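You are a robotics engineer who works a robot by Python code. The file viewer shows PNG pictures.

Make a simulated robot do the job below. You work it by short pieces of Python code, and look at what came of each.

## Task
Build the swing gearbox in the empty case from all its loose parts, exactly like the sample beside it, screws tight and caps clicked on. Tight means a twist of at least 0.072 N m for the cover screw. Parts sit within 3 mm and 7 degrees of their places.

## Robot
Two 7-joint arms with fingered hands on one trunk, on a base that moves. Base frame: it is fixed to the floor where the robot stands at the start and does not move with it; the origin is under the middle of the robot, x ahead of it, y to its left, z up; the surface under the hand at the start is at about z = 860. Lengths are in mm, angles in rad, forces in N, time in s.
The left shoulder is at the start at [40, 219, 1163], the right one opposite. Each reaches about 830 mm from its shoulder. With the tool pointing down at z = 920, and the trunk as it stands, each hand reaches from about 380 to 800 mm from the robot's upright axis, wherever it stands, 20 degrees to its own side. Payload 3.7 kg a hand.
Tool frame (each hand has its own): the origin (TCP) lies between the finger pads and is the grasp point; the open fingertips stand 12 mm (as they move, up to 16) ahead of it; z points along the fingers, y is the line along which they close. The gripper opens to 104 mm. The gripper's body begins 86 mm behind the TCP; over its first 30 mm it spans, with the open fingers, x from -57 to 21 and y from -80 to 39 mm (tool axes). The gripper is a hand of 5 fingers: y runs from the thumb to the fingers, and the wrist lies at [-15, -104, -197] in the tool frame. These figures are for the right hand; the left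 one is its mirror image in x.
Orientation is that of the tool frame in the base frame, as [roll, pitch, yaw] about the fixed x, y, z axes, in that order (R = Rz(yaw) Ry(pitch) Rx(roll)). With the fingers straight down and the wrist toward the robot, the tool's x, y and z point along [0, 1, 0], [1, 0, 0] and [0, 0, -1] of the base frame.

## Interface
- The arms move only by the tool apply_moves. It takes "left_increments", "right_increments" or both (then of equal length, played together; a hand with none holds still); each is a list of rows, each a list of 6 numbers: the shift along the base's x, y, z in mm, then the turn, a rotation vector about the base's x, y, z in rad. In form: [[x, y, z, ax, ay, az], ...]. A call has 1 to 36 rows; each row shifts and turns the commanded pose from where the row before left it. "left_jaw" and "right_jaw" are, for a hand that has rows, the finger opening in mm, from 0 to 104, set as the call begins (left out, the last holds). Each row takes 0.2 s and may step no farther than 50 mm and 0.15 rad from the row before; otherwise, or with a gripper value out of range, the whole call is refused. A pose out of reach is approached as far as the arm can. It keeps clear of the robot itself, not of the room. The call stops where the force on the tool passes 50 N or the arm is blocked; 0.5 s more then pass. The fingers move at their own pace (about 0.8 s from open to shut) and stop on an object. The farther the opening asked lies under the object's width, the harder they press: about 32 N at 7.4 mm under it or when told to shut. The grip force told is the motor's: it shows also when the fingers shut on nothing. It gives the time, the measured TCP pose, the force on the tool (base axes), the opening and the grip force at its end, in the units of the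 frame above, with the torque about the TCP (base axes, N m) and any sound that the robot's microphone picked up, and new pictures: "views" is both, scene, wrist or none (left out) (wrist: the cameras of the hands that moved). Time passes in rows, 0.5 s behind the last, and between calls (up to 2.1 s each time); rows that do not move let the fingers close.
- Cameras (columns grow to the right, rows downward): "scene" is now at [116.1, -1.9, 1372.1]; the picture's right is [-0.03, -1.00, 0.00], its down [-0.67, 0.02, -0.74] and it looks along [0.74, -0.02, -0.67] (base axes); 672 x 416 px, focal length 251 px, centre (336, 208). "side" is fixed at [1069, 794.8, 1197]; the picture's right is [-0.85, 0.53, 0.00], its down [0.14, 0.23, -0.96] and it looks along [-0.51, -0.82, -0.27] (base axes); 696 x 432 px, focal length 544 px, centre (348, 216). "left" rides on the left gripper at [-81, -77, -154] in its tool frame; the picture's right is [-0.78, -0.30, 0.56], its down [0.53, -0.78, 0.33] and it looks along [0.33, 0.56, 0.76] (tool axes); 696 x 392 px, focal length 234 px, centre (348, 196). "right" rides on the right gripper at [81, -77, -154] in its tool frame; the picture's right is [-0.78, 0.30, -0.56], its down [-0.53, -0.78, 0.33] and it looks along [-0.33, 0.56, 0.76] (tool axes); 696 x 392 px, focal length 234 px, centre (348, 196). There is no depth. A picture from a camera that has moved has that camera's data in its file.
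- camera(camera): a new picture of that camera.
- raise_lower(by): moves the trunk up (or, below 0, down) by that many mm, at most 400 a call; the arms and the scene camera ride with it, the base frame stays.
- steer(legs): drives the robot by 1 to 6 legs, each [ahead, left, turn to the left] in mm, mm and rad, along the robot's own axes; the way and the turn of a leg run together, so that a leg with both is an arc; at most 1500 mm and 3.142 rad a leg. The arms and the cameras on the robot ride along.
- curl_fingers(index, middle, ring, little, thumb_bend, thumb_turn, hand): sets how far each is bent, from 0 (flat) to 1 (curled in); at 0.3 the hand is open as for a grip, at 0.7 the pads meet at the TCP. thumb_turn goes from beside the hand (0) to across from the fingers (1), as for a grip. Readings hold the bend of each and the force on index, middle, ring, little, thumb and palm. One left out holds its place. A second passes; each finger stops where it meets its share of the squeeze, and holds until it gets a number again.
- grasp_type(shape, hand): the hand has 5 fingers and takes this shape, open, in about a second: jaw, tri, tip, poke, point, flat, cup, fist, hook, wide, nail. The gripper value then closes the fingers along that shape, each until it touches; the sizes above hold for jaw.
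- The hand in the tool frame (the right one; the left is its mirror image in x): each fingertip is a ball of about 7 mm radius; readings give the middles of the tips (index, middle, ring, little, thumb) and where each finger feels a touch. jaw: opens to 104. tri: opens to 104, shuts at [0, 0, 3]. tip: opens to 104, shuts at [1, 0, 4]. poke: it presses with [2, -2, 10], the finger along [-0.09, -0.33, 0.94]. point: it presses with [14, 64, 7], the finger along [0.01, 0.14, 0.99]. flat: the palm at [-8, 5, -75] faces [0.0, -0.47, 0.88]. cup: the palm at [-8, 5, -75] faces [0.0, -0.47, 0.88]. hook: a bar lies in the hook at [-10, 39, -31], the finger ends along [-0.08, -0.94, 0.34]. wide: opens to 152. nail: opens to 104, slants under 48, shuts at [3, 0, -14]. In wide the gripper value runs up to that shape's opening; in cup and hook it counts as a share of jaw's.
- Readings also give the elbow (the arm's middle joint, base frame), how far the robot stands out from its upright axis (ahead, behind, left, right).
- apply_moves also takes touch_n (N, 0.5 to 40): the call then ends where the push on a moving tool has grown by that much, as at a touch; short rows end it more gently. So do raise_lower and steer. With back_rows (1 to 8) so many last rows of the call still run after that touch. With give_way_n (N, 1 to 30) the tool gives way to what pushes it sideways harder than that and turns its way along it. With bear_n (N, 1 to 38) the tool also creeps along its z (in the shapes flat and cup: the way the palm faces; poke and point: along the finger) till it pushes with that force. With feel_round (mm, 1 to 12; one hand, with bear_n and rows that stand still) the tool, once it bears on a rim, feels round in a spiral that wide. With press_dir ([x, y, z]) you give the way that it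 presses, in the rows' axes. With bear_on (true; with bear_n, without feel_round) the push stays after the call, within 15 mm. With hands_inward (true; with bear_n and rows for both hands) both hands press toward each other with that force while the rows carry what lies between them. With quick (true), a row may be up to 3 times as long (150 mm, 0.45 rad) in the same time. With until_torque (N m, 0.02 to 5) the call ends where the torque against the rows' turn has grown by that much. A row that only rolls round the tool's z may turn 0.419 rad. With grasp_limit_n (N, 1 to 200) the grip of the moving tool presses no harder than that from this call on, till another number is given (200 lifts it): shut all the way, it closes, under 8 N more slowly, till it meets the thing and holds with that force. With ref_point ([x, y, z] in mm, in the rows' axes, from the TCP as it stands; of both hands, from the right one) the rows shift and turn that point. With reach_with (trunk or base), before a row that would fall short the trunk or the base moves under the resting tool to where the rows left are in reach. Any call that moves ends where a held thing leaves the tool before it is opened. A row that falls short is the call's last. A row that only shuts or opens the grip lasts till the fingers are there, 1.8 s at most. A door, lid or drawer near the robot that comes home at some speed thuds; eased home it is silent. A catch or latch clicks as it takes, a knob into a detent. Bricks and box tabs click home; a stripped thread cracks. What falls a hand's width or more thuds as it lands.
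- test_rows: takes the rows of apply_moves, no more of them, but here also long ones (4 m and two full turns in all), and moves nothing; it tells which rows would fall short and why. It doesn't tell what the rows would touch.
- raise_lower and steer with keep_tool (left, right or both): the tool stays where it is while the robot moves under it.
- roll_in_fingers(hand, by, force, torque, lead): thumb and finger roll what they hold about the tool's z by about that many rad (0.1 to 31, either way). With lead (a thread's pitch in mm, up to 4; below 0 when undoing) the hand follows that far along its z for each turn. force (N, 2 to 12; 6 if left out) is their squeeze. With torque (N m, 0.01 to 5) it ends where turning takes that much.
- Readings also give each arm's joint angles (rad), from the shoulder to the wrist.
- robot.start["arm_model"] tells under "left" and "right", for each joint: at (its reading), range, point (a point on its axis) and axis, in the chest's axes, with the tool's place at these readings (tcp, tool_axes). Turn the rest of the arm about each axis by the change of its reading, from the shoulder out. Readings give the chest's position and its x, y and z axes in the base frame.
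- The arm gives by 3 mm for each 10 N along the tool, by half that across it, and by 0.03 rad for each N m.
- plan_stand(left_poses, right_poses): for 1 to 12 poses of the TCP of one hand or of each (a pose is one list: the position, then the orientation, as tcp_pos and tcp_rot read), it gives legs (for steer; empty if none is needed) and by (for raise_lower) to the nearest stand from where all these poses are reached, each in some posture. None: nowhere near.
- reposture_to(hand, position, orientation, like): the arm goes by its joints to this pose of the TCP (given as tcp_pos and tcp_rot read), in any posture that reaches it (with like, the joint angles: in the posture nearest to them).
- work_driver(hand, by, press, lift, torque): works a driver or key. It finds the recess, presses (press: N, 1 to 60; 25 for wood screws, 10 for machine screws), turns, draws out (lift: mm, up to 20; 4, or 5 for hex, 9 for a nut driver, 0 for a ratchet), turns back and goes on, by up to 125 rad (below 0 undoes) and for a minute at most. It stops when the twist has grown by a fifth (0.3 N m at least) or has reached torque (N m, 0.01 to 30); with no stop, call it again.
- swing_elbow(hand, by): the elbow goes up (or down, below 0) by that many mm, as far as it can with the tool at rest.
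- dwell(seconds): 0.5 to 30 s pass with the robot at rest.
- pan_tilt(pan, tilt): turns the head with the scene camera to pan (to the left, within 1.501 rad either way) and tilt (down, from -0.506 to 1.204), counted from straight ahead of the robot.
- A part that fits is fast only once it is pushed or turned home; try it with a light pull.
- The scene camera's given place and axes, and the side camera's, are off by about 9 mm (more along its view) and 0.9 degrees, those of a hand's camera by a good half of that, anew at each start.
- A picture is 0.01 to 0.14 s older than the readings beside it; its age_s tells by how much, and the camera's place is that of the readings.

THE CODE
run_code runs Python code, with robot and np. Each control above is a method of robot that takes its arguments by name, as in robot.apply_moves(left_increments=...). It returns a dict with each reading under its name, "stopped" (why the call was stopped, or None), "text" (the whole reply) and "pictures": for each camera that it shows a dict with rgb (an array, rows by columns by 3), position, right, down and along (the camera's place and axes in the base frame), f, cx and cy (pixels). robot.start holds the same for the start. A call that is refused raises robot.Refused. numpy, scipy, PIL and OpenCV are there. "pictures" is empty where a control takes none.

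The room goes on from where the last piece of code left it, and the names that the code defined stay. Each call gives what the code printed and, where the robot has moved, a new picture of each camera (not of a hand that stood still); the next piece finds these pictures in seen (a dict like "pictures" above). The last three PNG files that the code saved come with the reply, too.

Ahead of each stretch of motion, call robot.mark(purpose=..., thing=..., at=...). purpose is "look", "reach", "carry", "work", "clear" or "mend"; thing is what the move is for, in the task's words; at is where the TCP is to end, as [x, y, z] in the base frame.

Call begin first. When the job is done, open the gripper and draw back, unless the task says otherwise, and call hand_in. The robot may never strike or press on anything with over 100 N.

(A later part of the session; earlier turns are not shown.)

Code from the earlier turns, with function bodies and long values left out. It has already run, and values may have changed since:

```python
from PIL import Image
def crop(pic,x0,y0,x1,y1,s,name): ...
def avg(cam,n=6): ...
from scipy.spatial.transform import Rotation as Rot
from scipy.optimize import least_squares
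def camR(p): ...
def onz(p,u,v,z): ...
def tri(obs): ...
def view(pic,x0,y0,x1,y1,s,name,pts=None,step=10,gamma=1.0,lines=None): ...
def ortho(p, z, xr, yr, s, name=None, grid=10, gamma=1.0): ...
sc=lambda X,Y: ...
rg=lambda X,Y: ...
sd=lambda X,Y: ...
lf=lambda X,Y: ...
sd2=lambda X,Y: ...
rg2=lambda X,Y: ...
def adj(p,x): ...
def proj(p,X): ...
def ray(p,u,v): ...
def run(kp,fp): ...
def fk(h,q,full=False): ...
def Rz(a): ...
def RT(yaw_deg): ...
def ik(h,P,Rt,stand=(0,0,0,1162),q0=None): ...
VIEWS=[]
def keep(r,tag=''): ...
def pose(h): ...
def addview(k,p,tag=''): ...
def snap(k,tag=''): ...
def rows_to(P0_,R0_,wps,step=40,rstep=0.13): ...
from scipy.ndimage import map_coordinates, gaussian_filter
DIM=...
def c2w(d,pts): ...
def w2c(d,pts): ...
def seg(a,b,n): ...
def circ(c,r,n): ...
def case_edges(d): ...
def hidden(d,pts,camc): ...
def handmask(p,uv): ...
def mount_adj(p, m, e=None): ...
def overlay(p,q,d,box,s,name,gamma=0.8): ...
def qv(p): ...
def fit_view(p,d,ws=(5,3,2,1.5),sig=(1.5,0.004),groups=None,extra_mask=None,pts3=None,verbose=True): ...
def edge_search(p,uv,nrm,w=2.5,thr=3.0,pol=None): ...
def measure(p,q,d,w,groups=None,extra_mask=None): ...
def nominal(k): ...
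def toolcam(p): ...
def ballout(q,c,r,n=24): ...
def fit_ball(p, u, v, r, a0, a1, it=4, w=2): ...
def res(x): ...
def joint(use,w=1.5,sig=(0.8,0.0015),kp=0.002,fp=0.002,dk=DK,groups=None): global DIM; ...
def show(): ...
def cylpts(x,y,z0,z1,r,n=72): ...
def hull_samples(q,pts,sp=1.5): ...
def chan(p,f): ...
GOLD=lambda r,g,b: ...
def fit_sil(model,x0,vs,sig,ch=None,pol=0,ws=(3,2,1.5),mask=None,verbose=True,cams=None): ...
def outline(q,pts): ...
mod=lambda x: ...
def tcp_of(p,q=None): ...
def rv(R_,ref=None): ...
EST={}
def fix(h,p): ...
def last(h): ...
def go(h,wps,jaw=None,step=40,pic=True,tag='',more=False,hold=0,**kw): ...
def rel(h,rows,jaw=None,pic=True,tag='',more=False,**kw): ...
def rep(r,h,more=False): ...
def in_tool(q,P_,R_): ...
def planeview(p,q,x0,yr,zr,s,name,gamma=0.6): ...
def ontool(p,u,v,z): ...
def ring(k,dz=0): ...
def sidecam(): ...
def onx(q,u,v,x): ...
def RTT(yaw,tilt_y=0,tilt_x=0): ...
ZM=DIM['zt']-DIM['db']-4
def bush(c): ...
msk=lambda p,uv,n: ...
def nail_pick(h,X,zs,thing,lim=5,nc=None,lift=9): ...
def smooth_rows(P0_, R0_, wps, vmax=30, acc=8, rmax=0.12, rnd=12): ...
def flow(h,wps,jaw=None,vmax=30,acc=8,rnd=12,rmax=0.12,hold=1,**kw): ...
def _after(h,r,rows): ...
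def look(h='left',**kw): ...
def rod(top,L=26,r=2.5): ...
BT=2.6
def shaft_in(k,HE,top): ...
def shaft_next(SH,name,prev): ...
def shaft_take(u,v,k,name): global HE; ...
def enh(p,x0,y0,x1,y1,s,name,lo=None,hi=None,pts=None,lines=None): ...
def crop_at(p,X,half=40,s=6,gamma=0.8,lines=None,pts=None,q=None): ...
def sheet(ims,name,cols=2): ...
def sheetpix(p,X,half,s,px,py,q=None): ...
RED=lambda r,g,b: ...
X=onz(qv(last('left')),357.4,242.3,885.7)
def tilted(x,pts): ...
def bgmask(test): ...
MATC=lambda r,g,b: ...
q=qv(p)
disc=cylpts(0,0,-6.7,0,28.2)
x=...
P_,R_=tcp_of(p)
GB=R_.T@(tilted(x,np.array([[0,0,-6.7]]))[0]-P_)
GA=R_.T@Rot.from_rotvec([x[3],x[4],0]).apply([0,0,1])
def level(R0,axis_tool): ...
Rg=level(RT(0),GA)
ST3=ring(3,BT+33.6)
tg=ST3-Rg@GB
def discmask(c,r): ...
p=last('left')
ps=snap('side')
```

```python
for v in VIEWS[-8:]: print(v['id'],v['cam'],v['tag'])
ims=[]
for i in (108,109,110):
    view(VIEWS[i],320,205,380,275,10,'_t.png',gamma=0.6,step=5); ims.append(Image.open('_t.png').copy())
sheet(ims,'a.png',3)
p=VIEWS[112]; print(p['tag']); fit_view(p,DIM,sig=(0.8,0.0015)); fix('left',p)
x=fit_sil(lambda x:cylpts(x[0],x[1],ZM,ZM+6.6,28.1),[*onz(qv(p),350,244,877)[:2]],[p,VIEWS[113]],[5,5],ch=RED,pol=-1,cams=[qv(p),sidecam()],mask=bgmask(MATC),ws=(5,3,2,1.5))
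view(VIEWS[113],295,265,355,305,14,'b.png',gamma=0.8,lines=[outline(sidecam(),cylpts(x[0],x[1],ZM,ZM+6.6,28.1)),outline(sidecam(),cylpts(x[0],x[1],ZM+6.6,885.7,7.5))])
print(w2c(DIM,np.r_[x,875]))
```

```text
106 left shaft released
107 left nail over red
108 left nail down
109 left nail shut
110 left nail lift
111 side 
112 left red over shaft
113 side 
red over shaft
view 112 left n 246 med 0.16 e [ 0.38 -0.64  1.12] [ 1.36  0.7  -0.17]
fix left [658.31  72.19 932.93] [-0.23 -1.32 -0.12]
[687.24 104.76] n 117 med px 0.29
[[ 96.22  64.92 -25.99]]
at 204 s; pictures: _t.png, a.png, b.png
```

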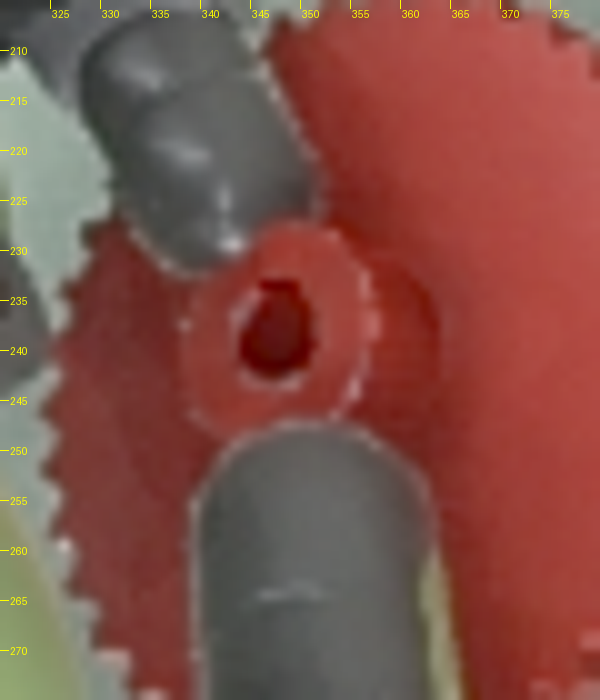

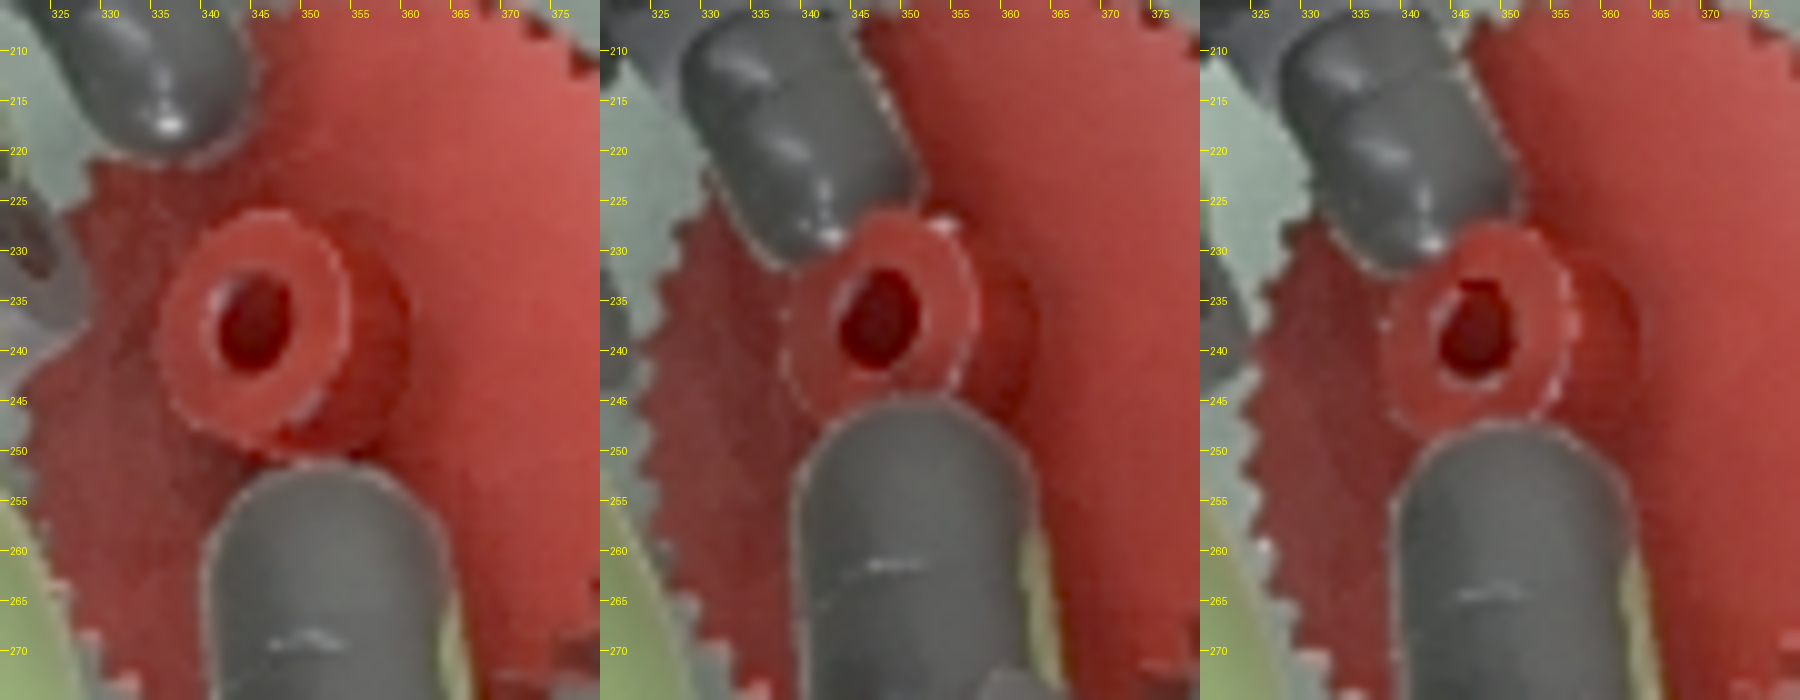

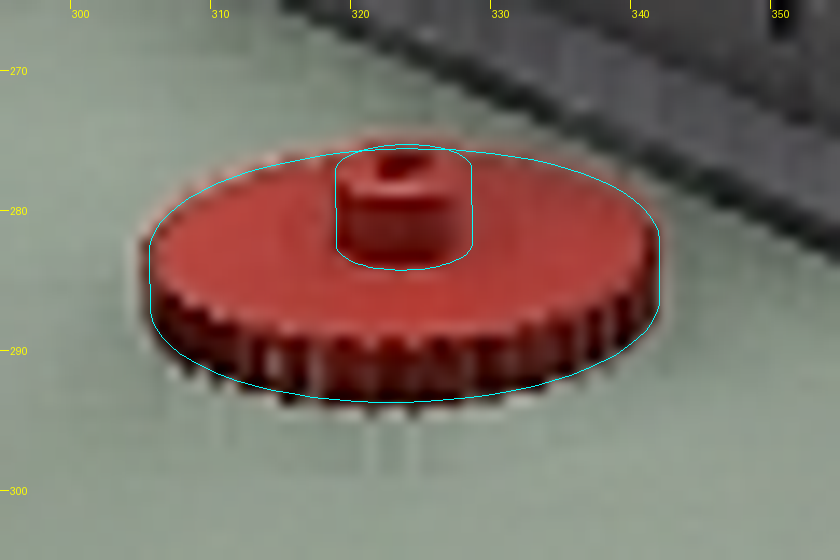

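```python
RG=np.r_[x,885.7]; Rg=RT(0); NH=np.array([-2.6,-3.3,-6.8]); tg=np.r_[RG[:2],877.2]-Rg@NH
robot.mark(purpose='mend',thing='red gear',at=tg.round().tolist())
r=flow('left',[(tg+[0,0,40],Rg),(tg+[0,0,15],None)],jaw=27,vmax=16,acc=5,hold=2,grasp_limit_n=20,tag='nail over red')
p=look(); q=qv(p)
view(p,310,190,420,300,9,'b.png',gamma=0.7,lines=[proj(q,circ(RG,7.25,40)[0]),proj(q,circ(RG,2.8,40)[0])])
```

```text
rows 10
left t 206.6 stop None tcp [689.9 108.7 885.5] rot [-0.06 -0.15 -0.05] F [0.3, 0.4, -0.1] M [0.0, 0.0, 0.01] gap 26.7 grip 0.1 ff [0.0, 0.0, 0.0, 0.0, 0.0, 0.0] tips [-2.4, 20.8, -12.7] [-2.7, -20.5, -14.9]
  extra {'left_mean force': [-0.11, 0.1, 0.14], 'right_mean force': [0.23, -0.26, 0.12]}
   est [689.86 107.92 885.95] [-0.04 -0.1  -0.03] cmd [690.54 107.36 885.4 ]
view 114 left n 145 med 0.19 e [ 0.35 -0.7  -1.59] [ 0.99 -1.26 -1.42]
fix left [689.53 107.23 885.71] [-0.03 -0.26 -0.14]
at 207 s; pictures: scene, left, side, b.png
```

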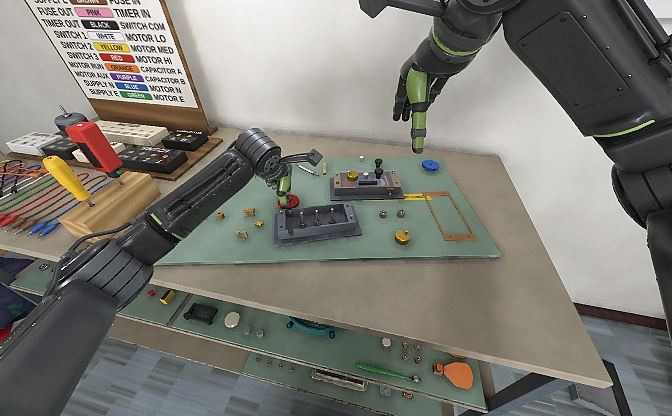

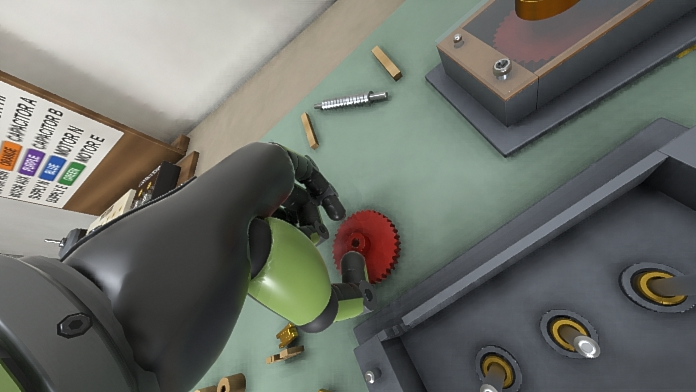

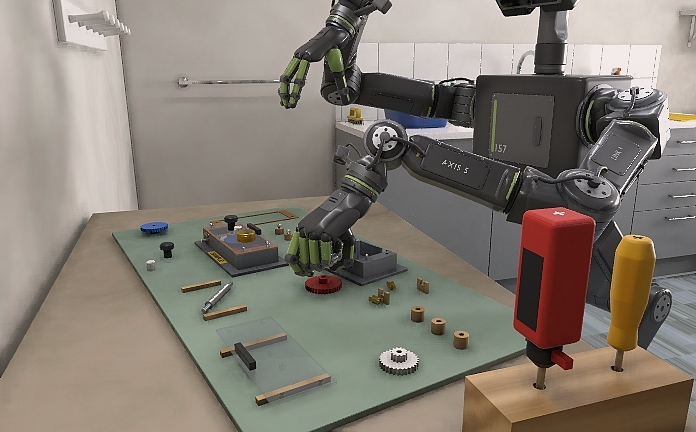

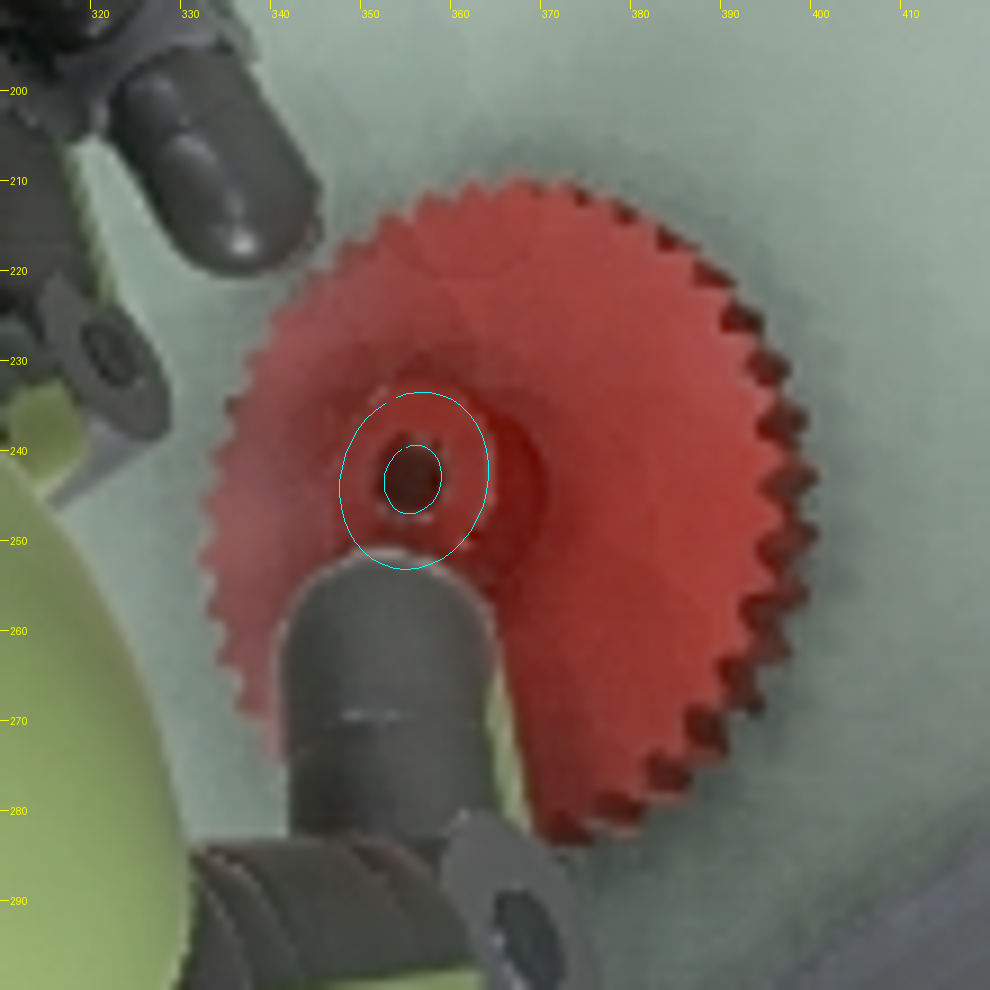

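```python
P_,R_=EST['left']; X=onz(qv(last('left')),355.7,243.2,885.7); d=np.r_[X[:2],877.2]-R_@np.array([-2.2,-3.3,-6.8])-P_; print(X,d)
r=rel('left',[[d[0],d[1],-7],[0,0,d[2]+7+3],[0,0,-2.5],[0,0,0]],tag='nail down')
p=look(); print('hub in tool',EST['left'][1].T@(X-EST['left'][0]))
view(p,320,205,380,275,10,'_t.png',gamma=0.6,step=5); ims=[Image.open('_t.png').copy()]
r=rel('left',[[0,0,0]]*7,jaw=0,grasp_limit_n=11,bear_n=2,tag='nail shut')
view(last('left'),320,205,380,275,10,'_t.png',gamma=0.6,step=5); ims.append(Image.open('_t.png').copy())
robot.mark(purpose='carry',thing='red gear',at=(P_+d+[0,0,7]).round().tolist())
r=rel('left',[[0,0,2],[0,0,3],[0,0,2]],tag='nail lift')
view(last('left'),320,205,380,275,10,'_t.png',gamma=0.6,step=5); ims.append(Image.open('_t.png').copy())
sheet(ims,'a.png',3)
view(snap('side'),290,245,365,305,12,'c.png',gamma=0.8)
```

```text
[687.33 104.84 885.7 ] [  1.13  -0.2  -15.29]
left t 207.5 stop None tcp [691.7 109.2 871. ] rot [-0.06 -0.15 -0.05] F [0.5, 0.3, -0.7] M [-0.01, 0.0, -0.02] gap 26.7 grip 0.0 ff [0.4, 0.0, 0.0, 0.1, 0.0, 0.0] tips [-2.4, 20.8, -12.7] [-2.7, -20.5, -14.9]
  extra {'left_touch': [[-6.2, 16.7, -6.1], None, None, None, None]}
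   est [691.42 108.17 871.32] [-0.04 -0.21 -0.13] cmd [690.66 107.03 870.91]
view 115 left n 129 med 0.14 e [-0.65 -0.95 -1.1 ] [ 0.1  -2.07  0.59]
fix left [691.75 107.76 871.24] [-0.03 -0.3  -0.15]
hub in tool [ -2.94  -4.34 -14.48]
left t 209.9 stop None tcp [691.5 109.1 870.9] rot [-0.06 -0.26 -0.05] F [0.1, -0.5, 1.9] M [0.03, -0.06, 0.0] gap 9.6 grip 10.8 ff [10.6, 0.0, 0.0, 0.1, 10.9, 0.1] tips [-3.8, 10.6, -13.1] [-3.1, -13.4, -15.0]
  extra {'left_mean force': [-0.28, 0.03, 2.31], 'left_touch': [[-2.1, 6.5, -10.1], None, None, None, [-2.5, -9.1, -13.1]], 'right_mean force': [-0.16, 0.16, -0.19]}
   est [691.74 108.41 871.4 ] [-0.04 -0.28 -0.12] cmd [691.75 107.76 871.24]
left t 210.9 stop None tcp [690.5 109.  876.4] rot [-0.06 -0.03 -0.05] F [-0.8, -0.8, -0.3] M [0.0, 0.0, 0.0] gap 9.0 grip 11.0 ff [10.0, 0.0, 0.0, 0.0, 9.9, 0.0] tips [-3.8, 10.6, -13.1] [-3.1, -13.4, -15.0]
  extra {'left_touch': [[-3.2, 6.5, -10.7], None, None, None, [-2.1, -7.8, -11.7]]}
   est [690.92 108.52 877.02] [-0.06 -0.16 -0.07] cmd [691.74 108.41 878.4 ]
at 211 s; pictures: scene, left, side, _t.png, a.png, c.png
```

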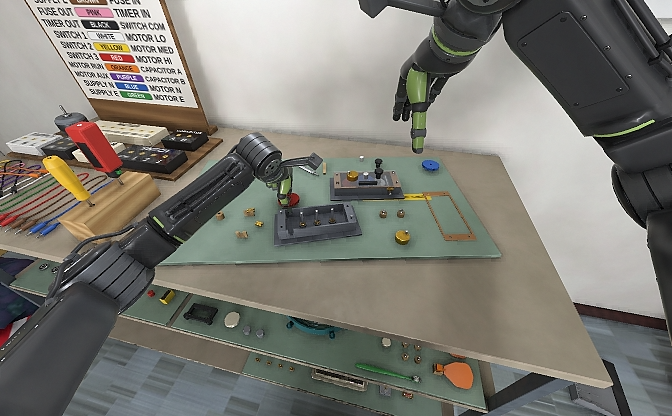

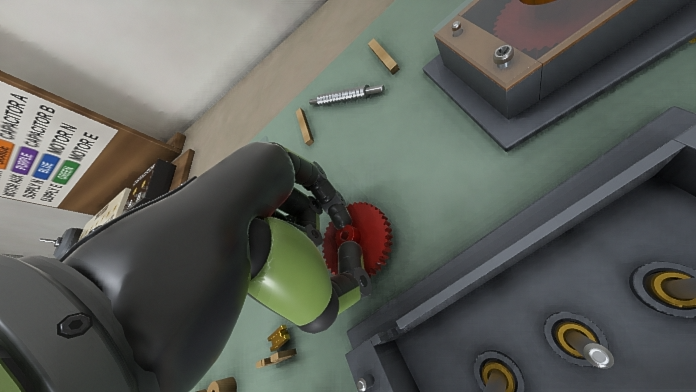

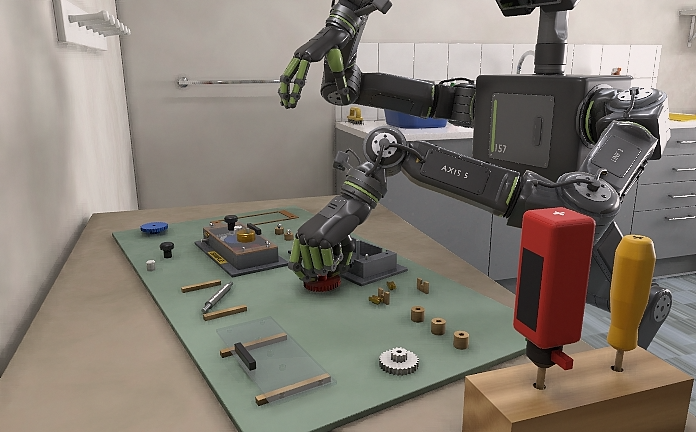

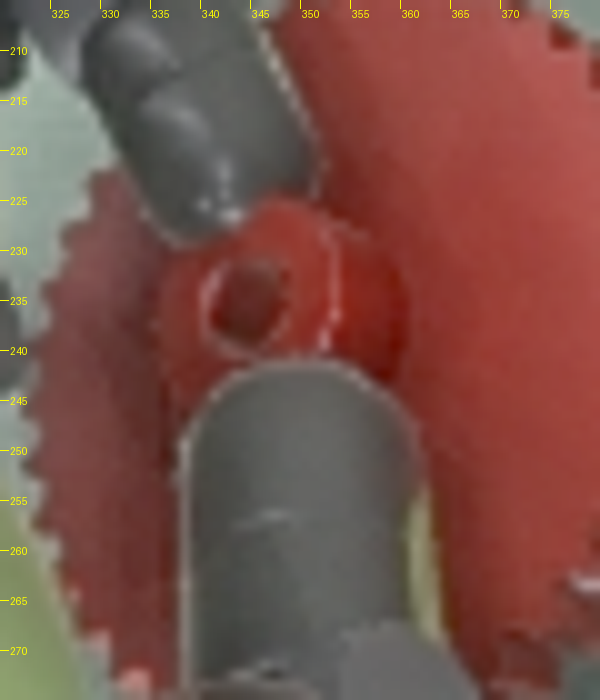

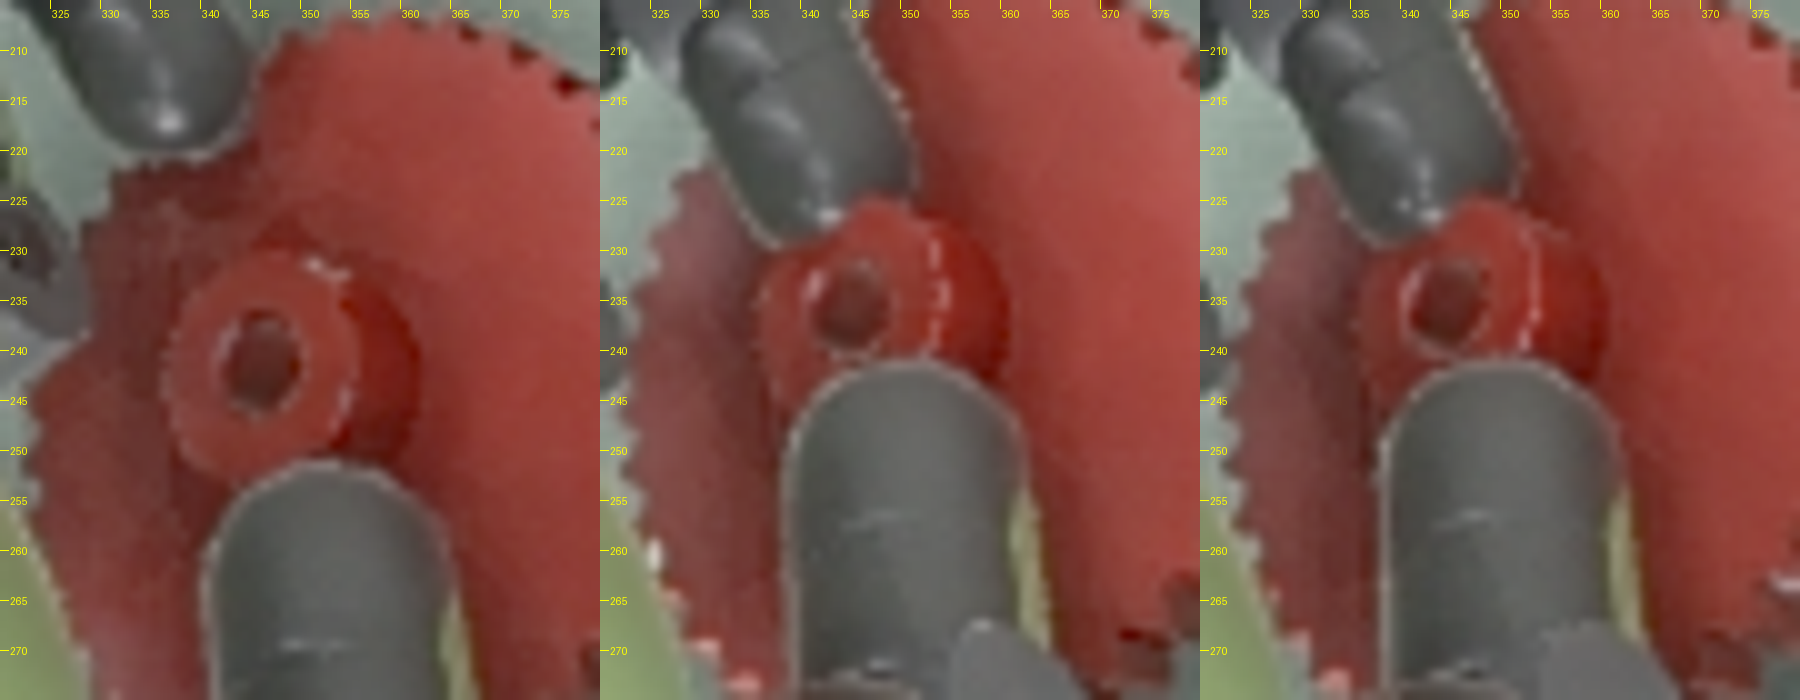

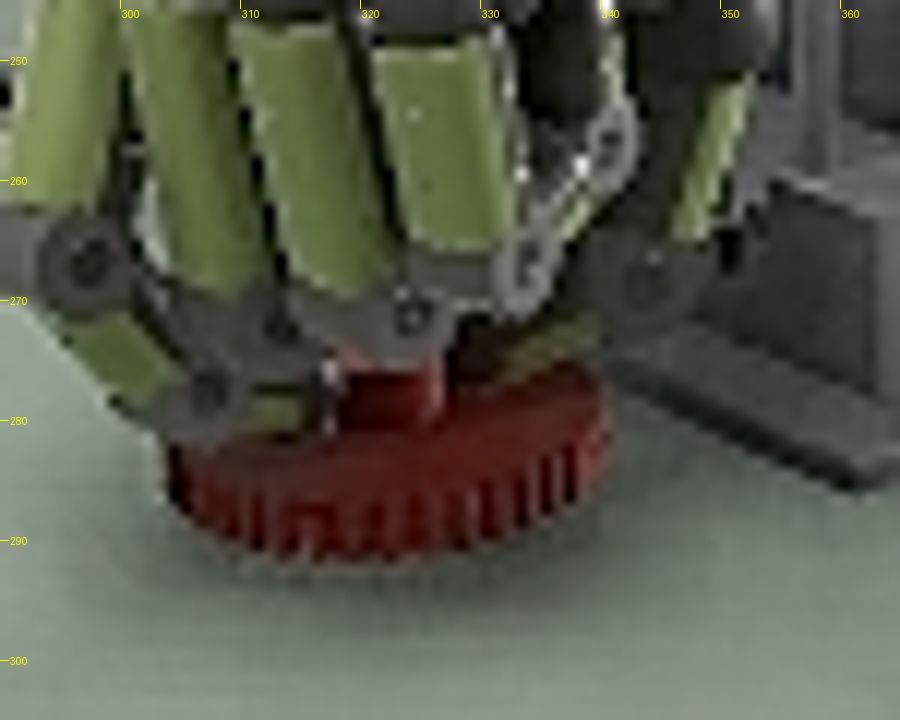

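```python
def fit_gear(p,ps,x0,model,ch,pol,bore=None,hb=8.6,test=MATC,sig=(3,3,3,.3,.3),ws=(4,3,2,1.5),extra=None):
    x0=np.array(x0,float); x=x0.copy(); vs=[p]+([ps] if ps is not None else []); qs=[qv(p)]+([sidecam()] if ps is not None else []); ims=[chan(v,ch) for v in vs]; mk=bgmask(test)
    for w in ws:
        M=[]
        for v,q,im in zip(vs,qs,ims):
            uv,n=hull_samples(q,tilted(x,model)); off,ok,st=edge_search(im,uv,n,w,pol=np.full(len(uv),pol),thr=6); ok&=~mk(v,uv,n)
            M.append((((uv+off[:,None]*n)*n).sum(1)[ok],n[ok]))
        def res(x):
            pts=tilted(x,model);R_=[(x-x0)/np.array(sig)]
            for q,(h,n) in zip(qs,M):
                r=((proj(q,pts)@n.T).max(0)-h)/0.4; R_.append(np.sign(r)*np.sqrt(2*np.log1p(r**2/2)))
            if bore is not None: R_.append((proj(qs[0],tilted(x,np.array([[0,0,hb]])))[0]-bore)/0.15)
            return np.concatenate(R_)
        o=least_squares(res,x,x_scale=np.minimum(sig,1)); x=o.x
    print(x[:3],np.degrees(x[3:]),[len(m[0]) for m in M],(np.median(np.abs(o.fun))*0.4).round(2)); return x
MAT2=lambda r,g,b:(g>r+1)&(b>0.75*g)&(g>45)
ps=VIEWS[-1]; p=look(); q=qv(p)
# check of the model on the resting gear
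xx=fit_gear(VIEWS[114],VIEWS[113],[687.3,104.8,877.1,0,0],disc,RED,-1,bore=[355.7,243.2],test=MAT2)
x=fit_gear(p,ps,[689,105.5,883,0,0.05],disc,RED,-1,bore=[344.4,235.6],test=MAT2)
view(p,300,180,400,300,9,'a.png',gamma=0.6,lines=[outline(q,tilted(x,disc)),proj(q,tilted(x,circ([0,0,8.6],7.4,40)[0])),proj(q,tilted(x,circ([0,0,8.6],3,40)[0])),proj(q,tilted(x,circ([0,0,0],7.4,40)[0]))])
view(ps,290,245,365,305,12,'c.png',gamma=0.8,lines=[outline(sidecam(),tilted(x,disc))])
```

```text
view 117 left n 132 med 0.13 e [ 0.06 -0.57  0.61] [ 0.4  -1.15 -1.44]
fix left [690.57 107.57 876.54] [-0.08 -0.18 -0.11]
[687.1  104.74 877.22] [-0.36  1.3 ] [107, 51] 0.25
[690.04 103.95 882.61] [-1.83  4.67] [85, 33] 0.29
at 211 s; pictures: a.png, c.png
```

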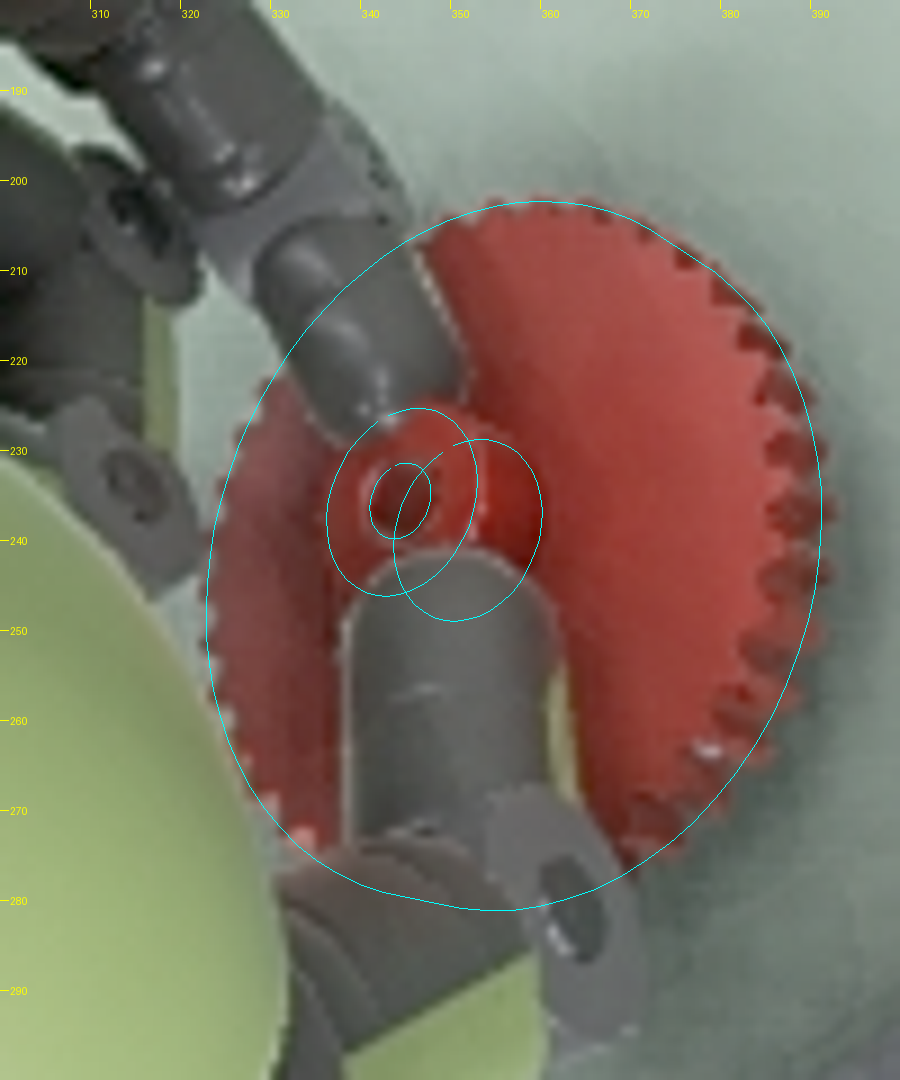

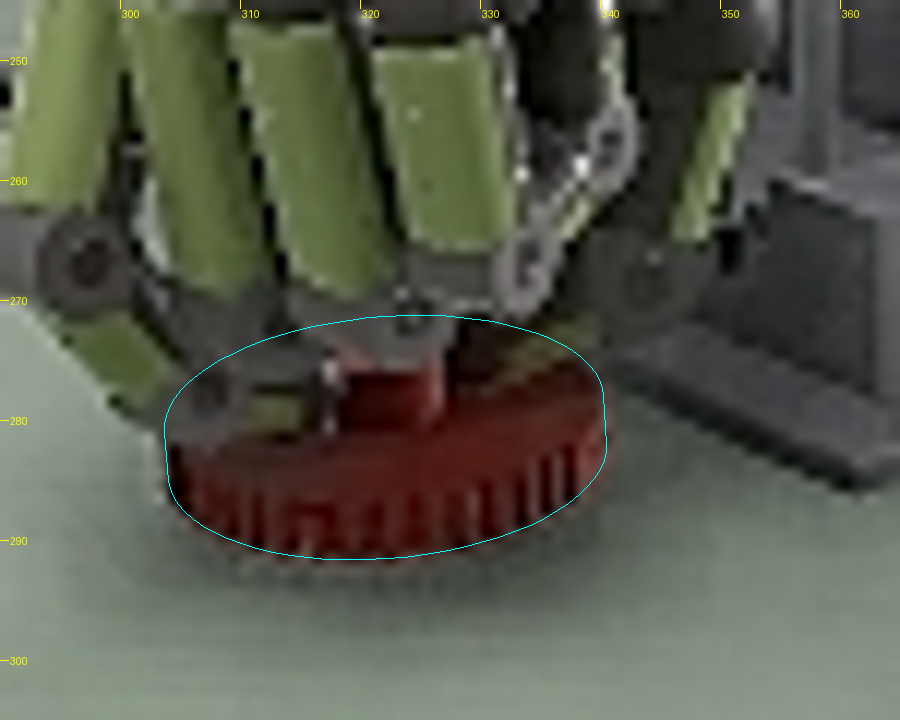

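```python
x[3:]-=xx[3:]*0.7
P_,R_=tcp_of(p); EST['left']=(P_,R_)
GB=R_.T@(tilted(x,np.array([[0,0,-6.7]]))[0]-P_); GA=R_.T@Rot.from_rotvec([x[3],x[4],0]).apply([0,0,1]); print(GB,GA)
Rg=level(RT(0),GA); tg=ST3-Rg@GB
robot.mark(purpose='carry',thing='red gear',at=(tg-[0,0,24]).round().tolist())
r=flow('left',[(P_+[-3,-4,52],None),(tg+[0,0,15],Rg),(tg+[0,0,5],None)],vmax=20,acc=5,tag='red over shaft')
p=last('left'); ps=snap('side')
p=look(groups=['top','base','vert','hole','in'],extra_mask=lambda uv:np.hypot(uv[:,0]-356,uv[:,1]-241)<46); q=qv(p); P_,R_=EST['left']
view(p,300,180,420,300,8,'a.png',gamma=0.6,pts=proj(q,[ST3,P_+R_@GB])); view(ps,295,195,375,265,12,'c.png',gamma=0.8,pts=proj(sidecam(),[ST3,P_+R_@GB]))
print(ST3-(P_+R_@GB))
```

```text
[-3.8  -0.96  0.61] [ 0.03  0.07 -1.  ]
rows 14
left t 213.8 stop None tcp [607.5  -7.8 921.5] rot [ 1.67 -4.1   0.12] F [-0.2, 0.3, -0.4] M [-0.01, 0.0, 0.0] gap 9.0 grip 10.8 ff [10.5, 0.0, 0.1, 0.0, 10.3, 0.0] tips [-2.4, 11.2, -12.9] [-4.0, -14.5, -15.0]
  extra {'left_touch': [[-2.4, 5.7, -10.3], None, None, None, [-2.3, -8.9, -12.0]]}
   est [607.26  -8.   921.99] [ 1.59 -4.03  0.09] cmd [607.44  -7.89 921.89]
view 119 left n 189 med 0.25 e [ 0.1  -0.61 -0.79] [ 1.34 -1.16 -2.08]
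fix left [607.21  -8.93 922.02] [ 1.68 -4.16  0.05]
[ 0.22  1.04 -5.11]
at 214 s; pictures: scene, left, side, a.png, c.png
```

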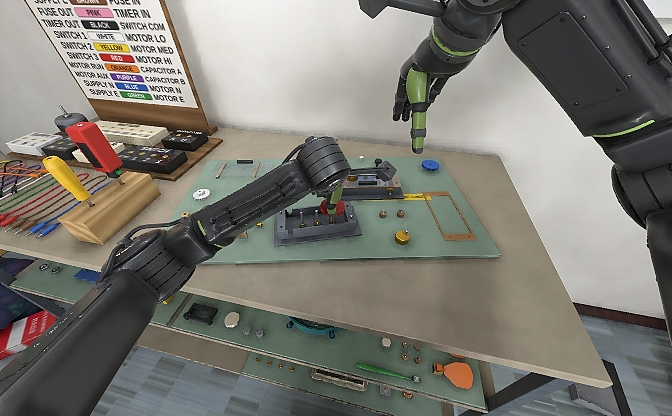

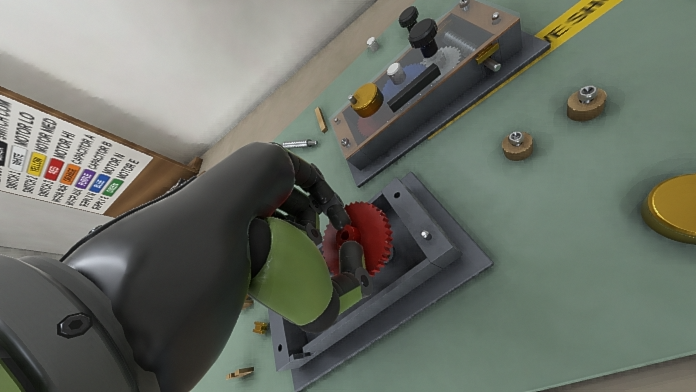

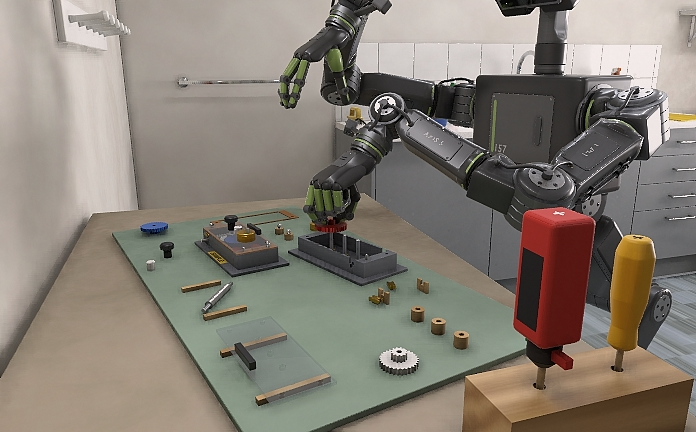

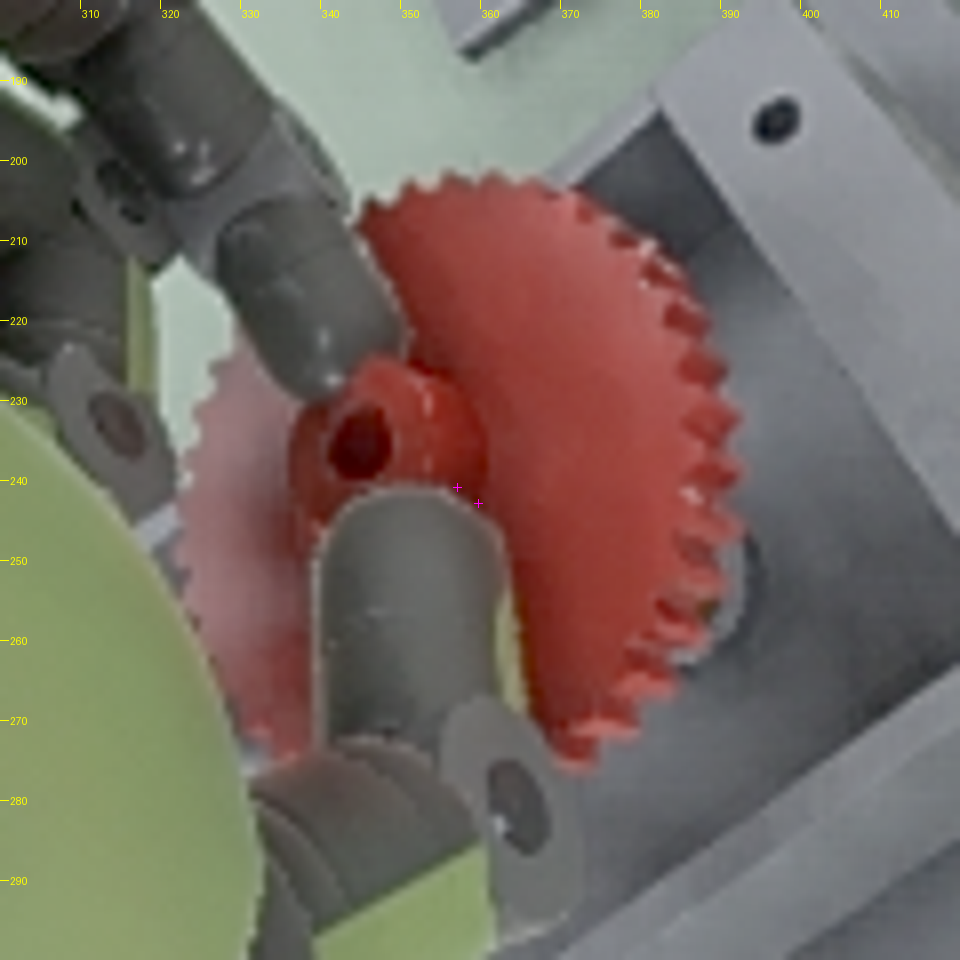

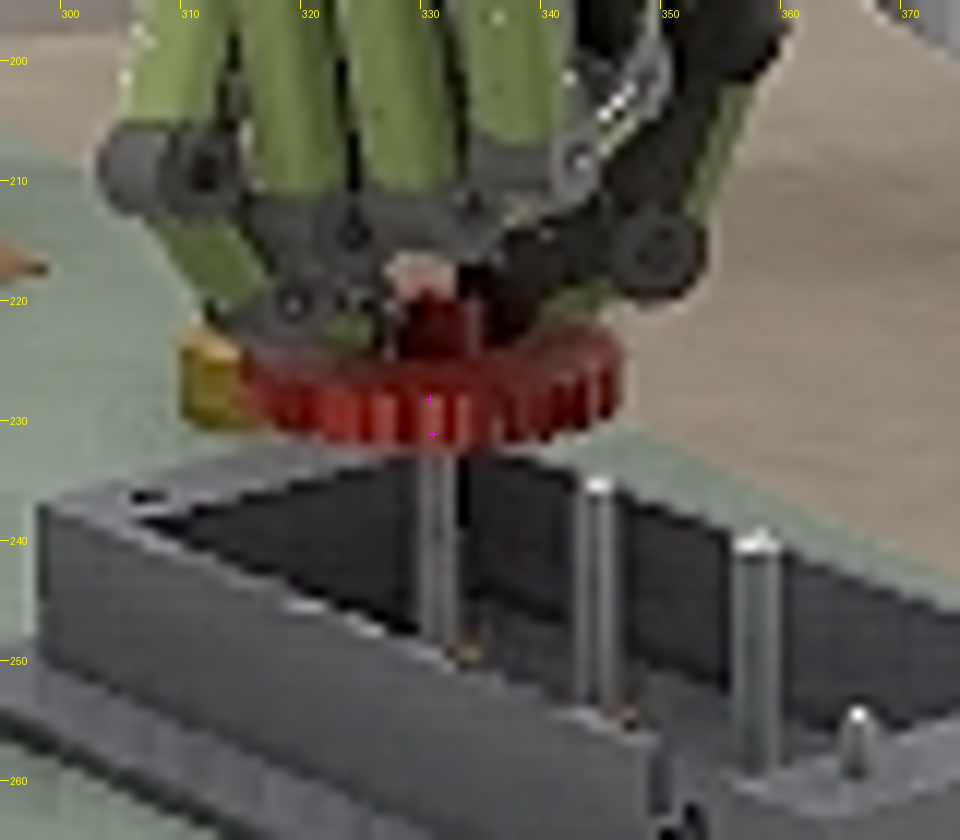

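```python
def blob(p,u,v,r=5,f=lambda r,g,b:(r+g+b)/3,thr=None,inv=False):
    im=np.asarray(p['rgb'],float); g=f(im[...,0],im[...,1],im[...,2]); g=-g if inv else g
    for _ in range(3):
        Y,X=np.mgrid[int(v-r-1):int(v+r+2),int(u-r-1):int(u+r+2)]; G=g[Y,X]; m=np.hypot(X+.5-u,Y+.5-v)<=r
        lo=np.percentile(G[m],20); hi=np.percentile(G[m],90); t=lo+(hi-lo)*(0.3 if thr is None else thr); w=np.clip((G-lo)/(t-lo+1e-6),0,1)**2*m
        u,v=((X+.5)*w).sum()/w.sum(),((Y+.5)*w).sum()/w.sum()
    return u,v
TOPS={}
for k in (1,2,3):
    obs=[]
    for i in ((106,112) if k==1 else (102,104,106,112)):
        qq=qv(VIEWS[i]); u,v=proj(qq,ring(k,BT+32.8))[0]; obs.append((qq,*blob(VIEWS[i],u,v,6.5)))
    X,e=tri(obs); TOPS[k]=X; print(k,X,X-ring(k,BT),e)
d=np.r_[(TOPS[3][:2]+ST3[:2])/2,ST3[2]]-(P_+R_@(GB+[-0.3,0,0])); print(d)
robot.mark(purpose='work',thing='red gear',at=(P_+d-[0,0,19]).round().tolist())
rows=[[d[0],d[1],d[2]+2.5],[0,0,-1.5],[0,0,-1.5],[0,0,-1.5],[0,0,-2],[0,0,-3],[0,0,-4],[0,0,-4],[0,0,-3.5]]
r=rel('left',rows,touch_n=2.5,tag='red on shaft')
GM=lambda uv:np.hypot(uv[:,0]-356,uv[:,1]-241)<46
p=look(groups=['top','base','vert','hole','in'],extra_mask=GM); q=qv(p); P_,R_=EST['left']; print(ST3-(P_+R_@GB))
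view(p,300,180,420,300,8,'a.png',gamma=0.6); view(snap('side'),295,195,375,265,12,'c.png',gamma=0.8)
```

```text
1 [596.27  61.08 913.64] [-0.16  1.37 31.12] [[0.2, -0.2], [-0.3, 0.2]]
2 [600.81  24.7  917.09] [-0.53 -0.31 34.58] [[0.1, 0.0], [-0.0, 0.1], [0.1, -0.3], [-0.3, 0.2]]
3 [605.99 -11.9  916.66] [-0.53 -0.24 34.15] [[-0.0, 0.0], [-0.1, 0.3], [-0.3, 0.0], [0.6, -0.4]]
[-0.05  1.22 -5.1 ]
left t 216.0 stop None tcp [607.3  -5.  901. ] rot [ 1.67 -4.1   0.12] F [1.0, -0.8, 0.0] M [-0.01, 0.01, -0.01] gap 9.0 grip 11.3 ff [10.7, 0.0, 0.0, 0.0, 10.3, 0.0] tips [-2.4, 11.2, -12.9] [-3.3, -14.4, -15.5]
  extra {'left_touch': [[-1.2, 5.7, -9.9], None, None, None, [-0.7, -9.3, -11.3]]}
   est [607.29  -6.33 899.72] [ 1.64 -4.13  0.07] cmd [607.16  -7.71 898.42]
view 121 left n 170 med 0.23 e [-0.29 -0.76 -1.04] [ 1.72 -0.29 -0.09]
fix left [607.21  -6.37 899.31] [ 1.66 -4.13  0.03]
[ 0.23 -1.52 17.6 ]
at 216 s; pictures: scene, left, side, a.png, c.png
```

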